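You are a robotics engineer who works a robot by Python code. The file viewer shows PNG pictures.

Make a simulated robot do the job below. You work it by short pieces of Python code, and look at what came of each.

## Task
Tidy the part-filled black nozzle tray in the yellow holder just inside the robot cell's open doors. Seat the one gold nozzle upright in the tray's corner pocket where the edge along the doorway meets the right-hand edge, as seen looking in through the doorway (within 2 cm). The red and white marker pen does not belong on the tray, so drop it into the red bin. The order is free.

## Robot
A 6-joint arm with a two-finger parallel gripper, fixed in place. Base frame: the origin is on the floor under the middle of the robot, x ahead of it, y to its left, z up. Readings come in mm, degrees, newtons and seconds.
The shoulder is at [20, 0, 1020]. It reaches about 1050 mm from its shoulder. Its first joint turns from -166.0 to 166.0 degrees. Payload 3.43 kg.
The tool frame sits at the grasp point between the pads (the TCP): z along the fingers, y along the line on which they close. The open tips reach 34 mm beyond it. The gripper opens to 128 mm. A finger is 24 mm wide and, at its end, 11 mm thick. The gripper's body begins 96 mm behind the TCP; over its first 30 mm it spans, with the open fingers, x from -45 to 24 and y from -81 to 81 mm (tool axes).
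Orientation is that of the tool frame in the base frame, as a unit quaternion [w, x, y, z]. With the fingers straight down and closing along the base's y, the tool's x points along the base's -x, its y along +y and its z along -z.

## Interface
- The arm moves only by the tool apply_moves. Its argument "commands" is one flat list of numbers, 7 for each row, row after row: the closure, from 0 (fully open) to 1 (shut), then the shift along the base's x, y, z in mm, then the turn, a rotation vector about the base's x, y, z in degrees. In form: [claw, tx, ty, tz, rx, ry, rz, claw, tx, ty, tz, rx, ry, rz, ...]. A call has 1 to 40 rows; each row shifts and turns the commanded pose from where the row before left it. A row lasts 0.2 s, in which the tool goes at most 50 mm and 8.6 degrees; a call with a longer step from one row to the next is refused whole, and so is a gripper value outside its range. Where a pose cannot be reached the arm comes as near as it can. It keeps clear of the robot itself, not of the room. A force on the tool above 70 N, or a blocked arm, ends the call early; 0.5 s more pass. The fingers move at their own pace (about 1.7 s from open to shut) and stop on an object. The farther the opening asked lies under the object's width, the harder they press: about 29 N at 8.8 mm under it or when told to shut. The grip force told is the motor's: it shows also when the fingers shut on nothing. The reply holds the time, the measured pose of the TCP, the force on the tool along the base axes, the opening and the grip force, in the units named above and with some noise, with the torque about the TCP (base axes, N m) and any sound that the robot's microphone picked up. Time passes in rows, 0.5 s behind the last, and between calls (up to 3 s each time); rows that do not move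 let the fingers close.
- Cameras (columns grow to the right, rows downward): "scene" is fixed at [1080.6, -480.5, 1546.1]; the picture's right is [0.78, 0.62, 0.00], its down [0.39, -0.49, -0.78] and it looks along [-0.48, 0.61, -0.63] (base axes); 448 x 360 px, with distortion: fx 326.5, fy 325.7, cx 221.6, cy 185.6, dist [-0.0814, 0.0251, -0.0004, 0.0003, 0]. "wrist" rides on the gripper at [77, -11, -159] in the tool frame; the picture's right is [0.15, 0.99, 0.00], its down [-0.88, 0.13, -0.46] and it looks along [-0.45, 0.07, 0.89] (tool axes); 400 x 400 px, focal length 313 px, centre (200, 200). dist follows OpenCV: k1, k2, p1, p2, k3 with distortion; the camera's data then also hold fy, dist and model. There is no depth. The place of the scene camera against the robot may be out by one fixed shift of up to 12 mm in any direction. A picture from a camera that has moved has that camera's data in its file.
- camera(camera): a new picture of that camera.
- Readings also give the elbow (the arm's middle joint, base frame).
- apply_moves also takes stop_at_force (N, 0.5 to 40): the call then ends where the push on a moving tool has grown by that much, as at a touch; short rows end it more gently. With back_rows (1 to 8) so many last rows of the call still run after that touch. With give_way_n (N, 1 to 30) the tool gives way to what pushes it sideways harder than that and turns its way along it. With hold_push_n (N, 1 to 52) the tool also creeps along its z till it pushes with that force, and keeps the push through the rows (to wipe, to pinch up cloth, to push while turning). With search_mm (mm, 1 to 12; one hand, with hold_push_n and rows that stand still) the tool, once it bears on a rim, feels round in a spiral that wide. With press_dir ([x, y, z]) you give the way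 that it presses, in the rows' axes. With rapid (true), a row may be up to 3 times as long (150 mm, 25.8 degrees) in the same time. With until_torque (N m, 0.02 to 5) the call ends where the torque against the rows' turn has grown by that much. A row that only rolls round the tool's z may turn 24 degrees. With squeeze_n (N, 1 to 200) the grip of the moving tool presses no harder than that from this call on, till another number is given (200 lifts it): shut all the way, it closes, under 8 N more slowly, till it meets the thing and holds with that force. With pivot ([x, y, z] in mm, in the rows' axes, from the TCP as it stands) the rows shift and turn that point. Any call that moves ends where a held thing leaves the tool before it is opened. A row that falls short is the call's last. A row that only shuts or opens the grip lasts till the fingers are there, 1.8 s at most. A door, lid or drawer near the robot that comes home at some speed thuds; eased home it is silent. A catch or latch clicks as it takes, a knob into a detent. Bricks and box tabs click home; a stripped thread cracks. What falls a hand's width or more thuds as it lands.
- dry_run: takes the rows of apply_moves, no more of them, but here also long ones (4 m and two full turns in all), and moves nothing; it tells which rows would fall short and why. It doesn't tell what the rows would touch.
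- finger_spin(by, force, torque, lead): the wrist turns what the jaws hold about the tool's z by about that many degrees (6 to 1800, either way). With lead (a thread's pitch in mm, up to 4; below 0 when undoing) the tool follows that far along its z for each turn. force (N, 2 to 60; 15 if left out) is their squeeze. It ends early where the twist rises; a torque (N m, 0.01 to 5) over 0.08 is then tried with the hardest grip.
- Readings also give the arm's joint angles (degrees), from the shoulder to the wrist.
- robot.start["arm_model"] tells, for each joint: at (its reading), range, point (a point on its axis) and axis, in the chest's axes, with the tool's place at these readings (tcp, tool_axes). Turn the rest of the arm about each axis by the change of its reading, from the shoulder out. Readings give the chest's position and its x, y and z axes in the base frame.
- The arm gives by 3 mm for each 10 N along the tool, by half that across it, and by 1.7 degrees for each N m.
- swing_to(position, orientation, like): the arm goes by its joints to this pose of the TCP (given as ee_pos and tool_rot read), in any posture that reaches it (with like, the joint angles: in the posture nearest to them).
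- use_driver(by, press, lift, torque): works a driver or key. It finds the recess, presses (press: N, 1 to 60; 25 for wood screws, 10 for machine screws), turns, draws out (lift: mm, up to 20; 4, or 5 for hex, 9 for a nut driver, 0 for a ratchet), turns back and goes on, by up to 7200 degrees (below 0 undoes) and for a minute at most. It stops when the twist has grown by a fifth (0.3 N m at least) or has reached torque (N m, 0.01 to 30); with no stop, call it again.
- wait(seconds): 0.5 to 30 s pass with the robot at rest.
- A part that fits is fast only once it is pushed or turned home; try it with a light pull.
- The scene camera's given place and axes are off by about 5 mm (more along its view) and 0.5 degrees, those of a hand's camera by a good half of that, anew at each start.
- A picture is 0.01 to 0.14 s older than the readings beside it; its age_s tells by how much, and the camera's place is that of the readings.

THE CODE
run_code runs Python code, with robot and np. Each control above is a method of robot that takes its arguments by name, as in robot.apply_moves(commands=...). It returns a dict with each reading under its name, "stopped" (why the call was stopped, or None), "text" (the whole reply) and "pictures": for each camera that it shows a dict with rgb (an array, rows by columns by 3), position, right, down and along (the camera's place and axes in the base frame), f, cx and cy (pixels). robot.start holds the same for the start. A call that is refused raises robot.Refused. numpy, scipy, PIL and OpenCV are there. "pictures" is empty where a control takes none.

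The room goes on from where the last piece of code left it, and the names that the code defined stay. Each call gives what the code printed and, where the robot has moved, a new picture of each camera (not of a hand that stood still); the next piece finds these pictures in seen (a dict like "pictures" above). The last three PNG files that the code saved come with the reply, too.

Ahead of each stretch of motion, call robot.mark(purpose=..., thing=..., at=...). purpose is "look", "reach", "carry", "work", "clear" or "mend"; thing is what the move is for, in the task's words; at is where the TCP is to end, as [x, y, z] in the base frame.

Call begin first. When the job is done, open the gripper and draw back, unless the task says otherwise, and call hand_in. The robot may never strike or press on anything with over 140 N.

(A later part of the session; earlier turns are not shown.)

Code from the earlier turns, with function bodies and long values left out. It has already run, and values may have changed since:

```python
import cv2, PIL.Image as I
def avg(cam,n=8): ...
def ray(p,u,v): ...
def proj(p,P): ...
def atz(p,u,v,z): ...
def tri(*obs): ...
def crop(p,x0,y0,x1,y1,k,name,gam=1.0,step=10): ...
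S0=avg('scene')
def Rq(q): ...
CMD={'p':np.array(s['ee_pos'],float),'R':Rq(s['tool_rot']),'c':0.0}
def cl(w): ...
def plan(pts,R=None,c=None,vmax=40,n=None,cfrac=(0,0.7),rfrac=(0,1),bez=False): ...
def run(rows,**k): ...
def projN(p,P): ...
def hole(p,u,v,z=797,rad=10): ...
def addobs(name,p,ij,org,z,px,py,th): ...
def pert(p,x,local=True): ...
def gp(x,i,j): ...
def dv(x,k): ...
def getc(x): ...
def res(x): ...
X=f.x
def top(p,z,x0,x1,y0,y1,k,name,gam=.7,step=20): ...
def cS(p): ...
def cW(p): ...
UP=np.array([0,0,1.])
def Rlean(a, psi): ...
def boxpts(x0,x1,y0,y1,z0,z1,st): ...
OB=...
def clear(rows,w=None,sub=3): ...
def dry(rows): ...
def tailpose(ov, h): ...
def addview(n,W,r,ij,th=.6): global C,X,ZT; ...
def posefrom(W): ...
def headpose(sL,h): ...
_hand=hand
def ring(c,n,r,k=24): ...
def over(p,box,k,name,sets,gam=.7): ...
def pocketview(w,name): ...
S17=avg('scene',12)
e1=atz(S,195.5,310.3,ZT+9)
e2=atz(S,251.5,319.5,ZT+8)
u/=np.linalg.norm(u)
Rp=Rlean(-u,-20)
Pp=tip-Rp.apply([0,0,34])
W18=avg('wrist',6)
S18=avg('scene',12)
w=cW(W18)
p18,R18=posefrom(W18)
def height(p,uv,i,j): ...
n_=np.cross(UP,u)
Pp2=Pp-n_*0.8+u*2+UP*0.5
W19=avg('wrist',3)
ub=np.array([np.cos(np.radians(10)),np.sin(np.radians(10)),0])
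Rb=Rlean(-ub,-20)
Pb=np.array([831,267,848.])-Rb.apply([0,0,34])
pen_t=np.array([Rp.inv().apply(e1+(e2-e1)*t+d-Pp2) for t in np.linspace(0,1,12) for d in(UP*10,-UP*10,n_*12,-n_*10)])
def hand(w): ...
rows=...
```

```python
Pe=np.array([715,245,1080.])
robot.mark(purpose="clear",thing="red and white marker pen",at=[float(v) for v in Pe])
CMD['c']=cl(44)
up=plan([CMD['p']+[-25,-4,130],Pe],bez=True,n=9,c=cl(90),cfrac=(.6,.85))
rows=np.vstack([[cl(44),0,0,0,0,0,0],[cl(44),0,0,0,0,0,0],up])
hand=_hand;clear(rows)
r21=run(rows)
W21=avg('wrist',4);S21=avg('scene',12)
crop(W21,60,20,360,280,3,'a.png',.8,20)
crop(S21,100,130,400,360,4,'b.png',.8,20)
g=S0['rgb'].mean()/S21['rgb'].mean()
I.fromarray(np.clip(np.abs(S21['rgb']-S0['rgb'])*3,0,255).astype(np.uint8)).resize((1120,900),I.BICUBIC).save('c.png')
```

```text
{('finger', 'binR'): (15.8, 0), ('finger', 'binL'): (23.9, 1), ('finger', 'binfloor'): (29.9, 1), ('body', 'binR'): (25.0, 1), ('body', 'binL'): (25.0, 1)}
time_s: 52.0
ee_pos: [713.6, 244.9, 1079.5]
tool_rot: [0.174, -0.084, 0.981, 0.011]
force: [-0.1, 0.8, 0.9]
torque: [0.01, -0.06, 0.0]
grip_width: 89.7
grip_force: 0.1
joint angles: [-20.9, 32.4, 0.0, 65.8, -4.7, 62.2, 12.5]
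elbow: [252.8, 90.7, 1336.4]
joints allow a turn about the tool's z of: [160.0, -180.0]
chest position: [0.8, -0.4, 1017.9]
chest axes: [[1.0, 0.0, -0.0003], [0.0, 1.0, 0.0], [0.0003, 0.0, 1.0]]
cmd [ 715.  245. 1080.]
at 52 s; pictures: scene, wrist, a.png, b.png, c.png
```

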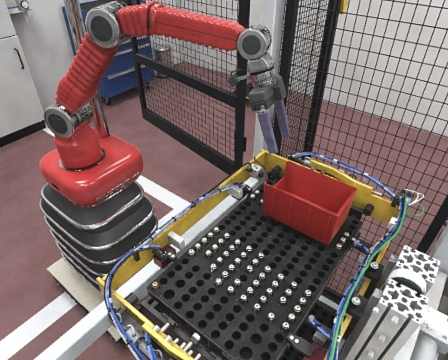

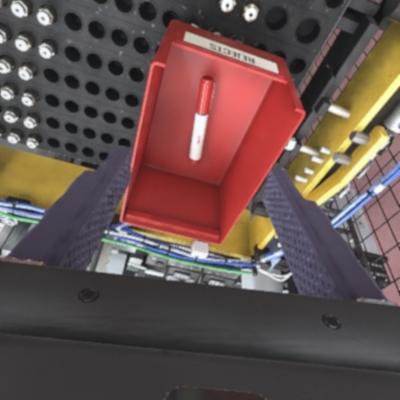

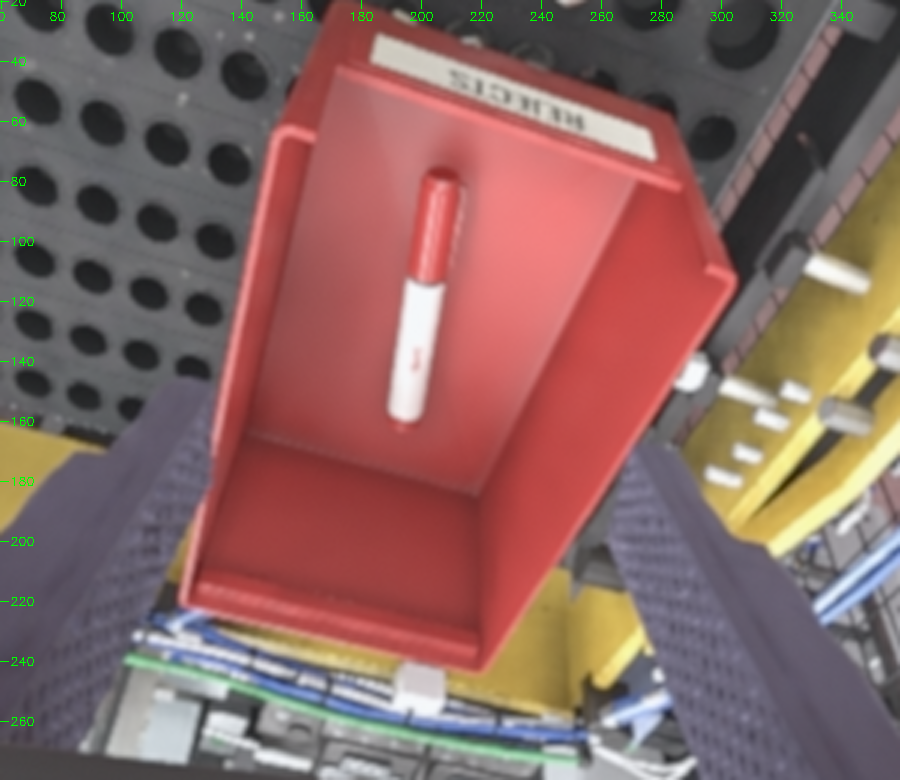

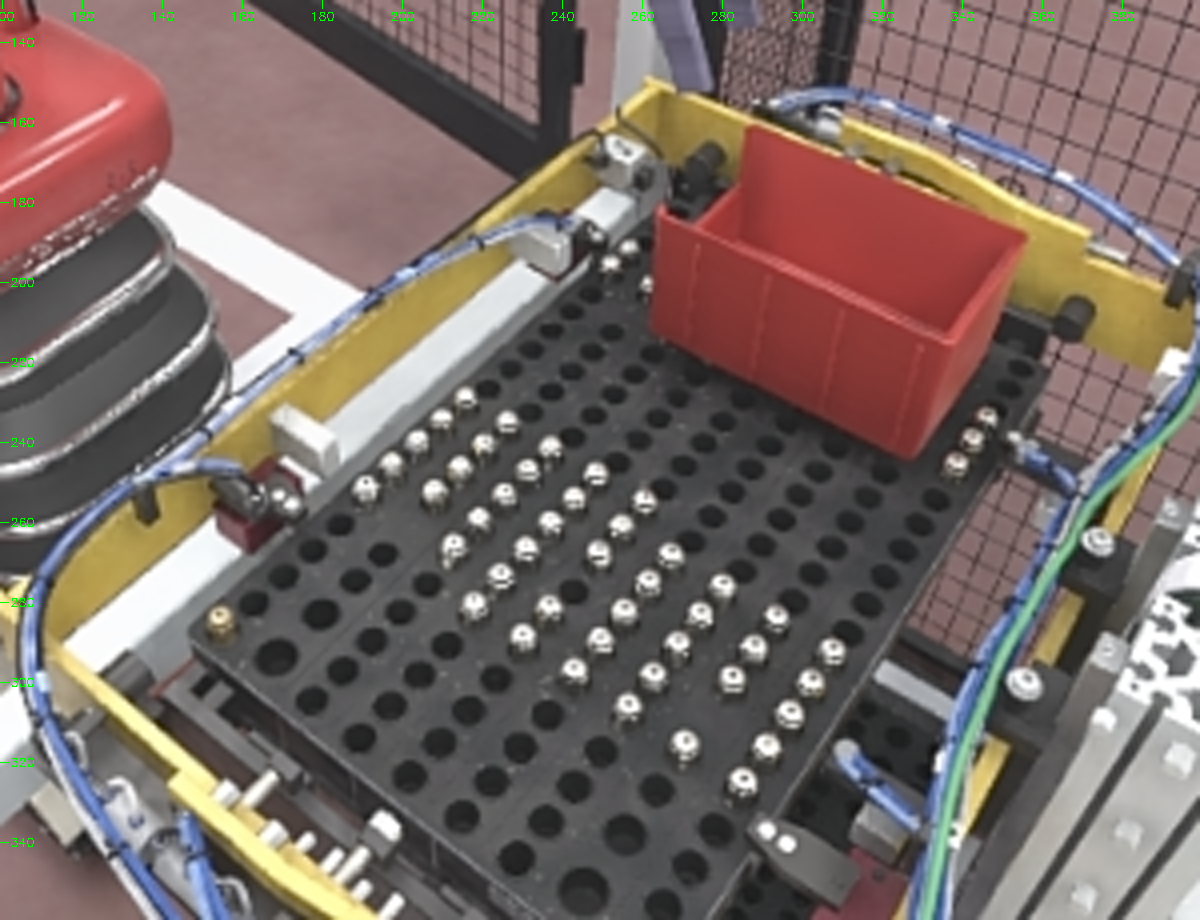

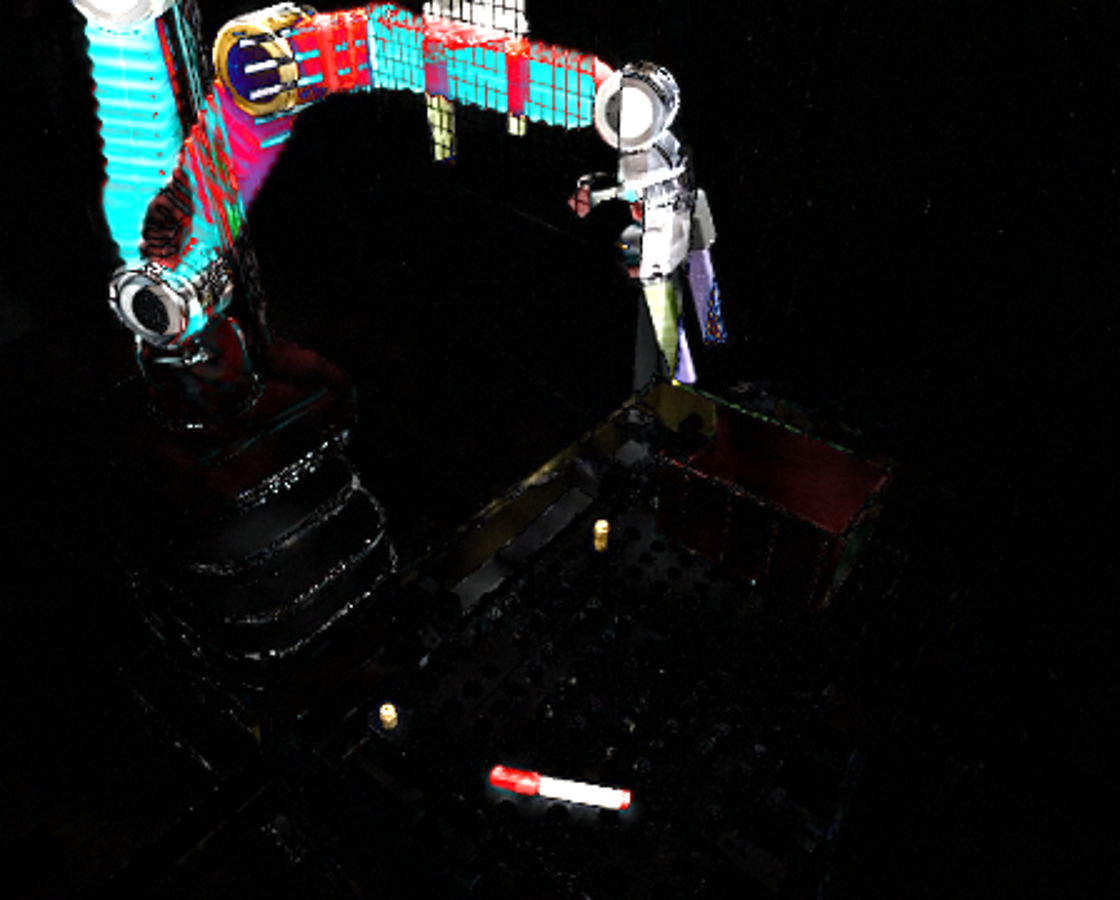

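Request:
hand_in()

```text
Handed in.
```

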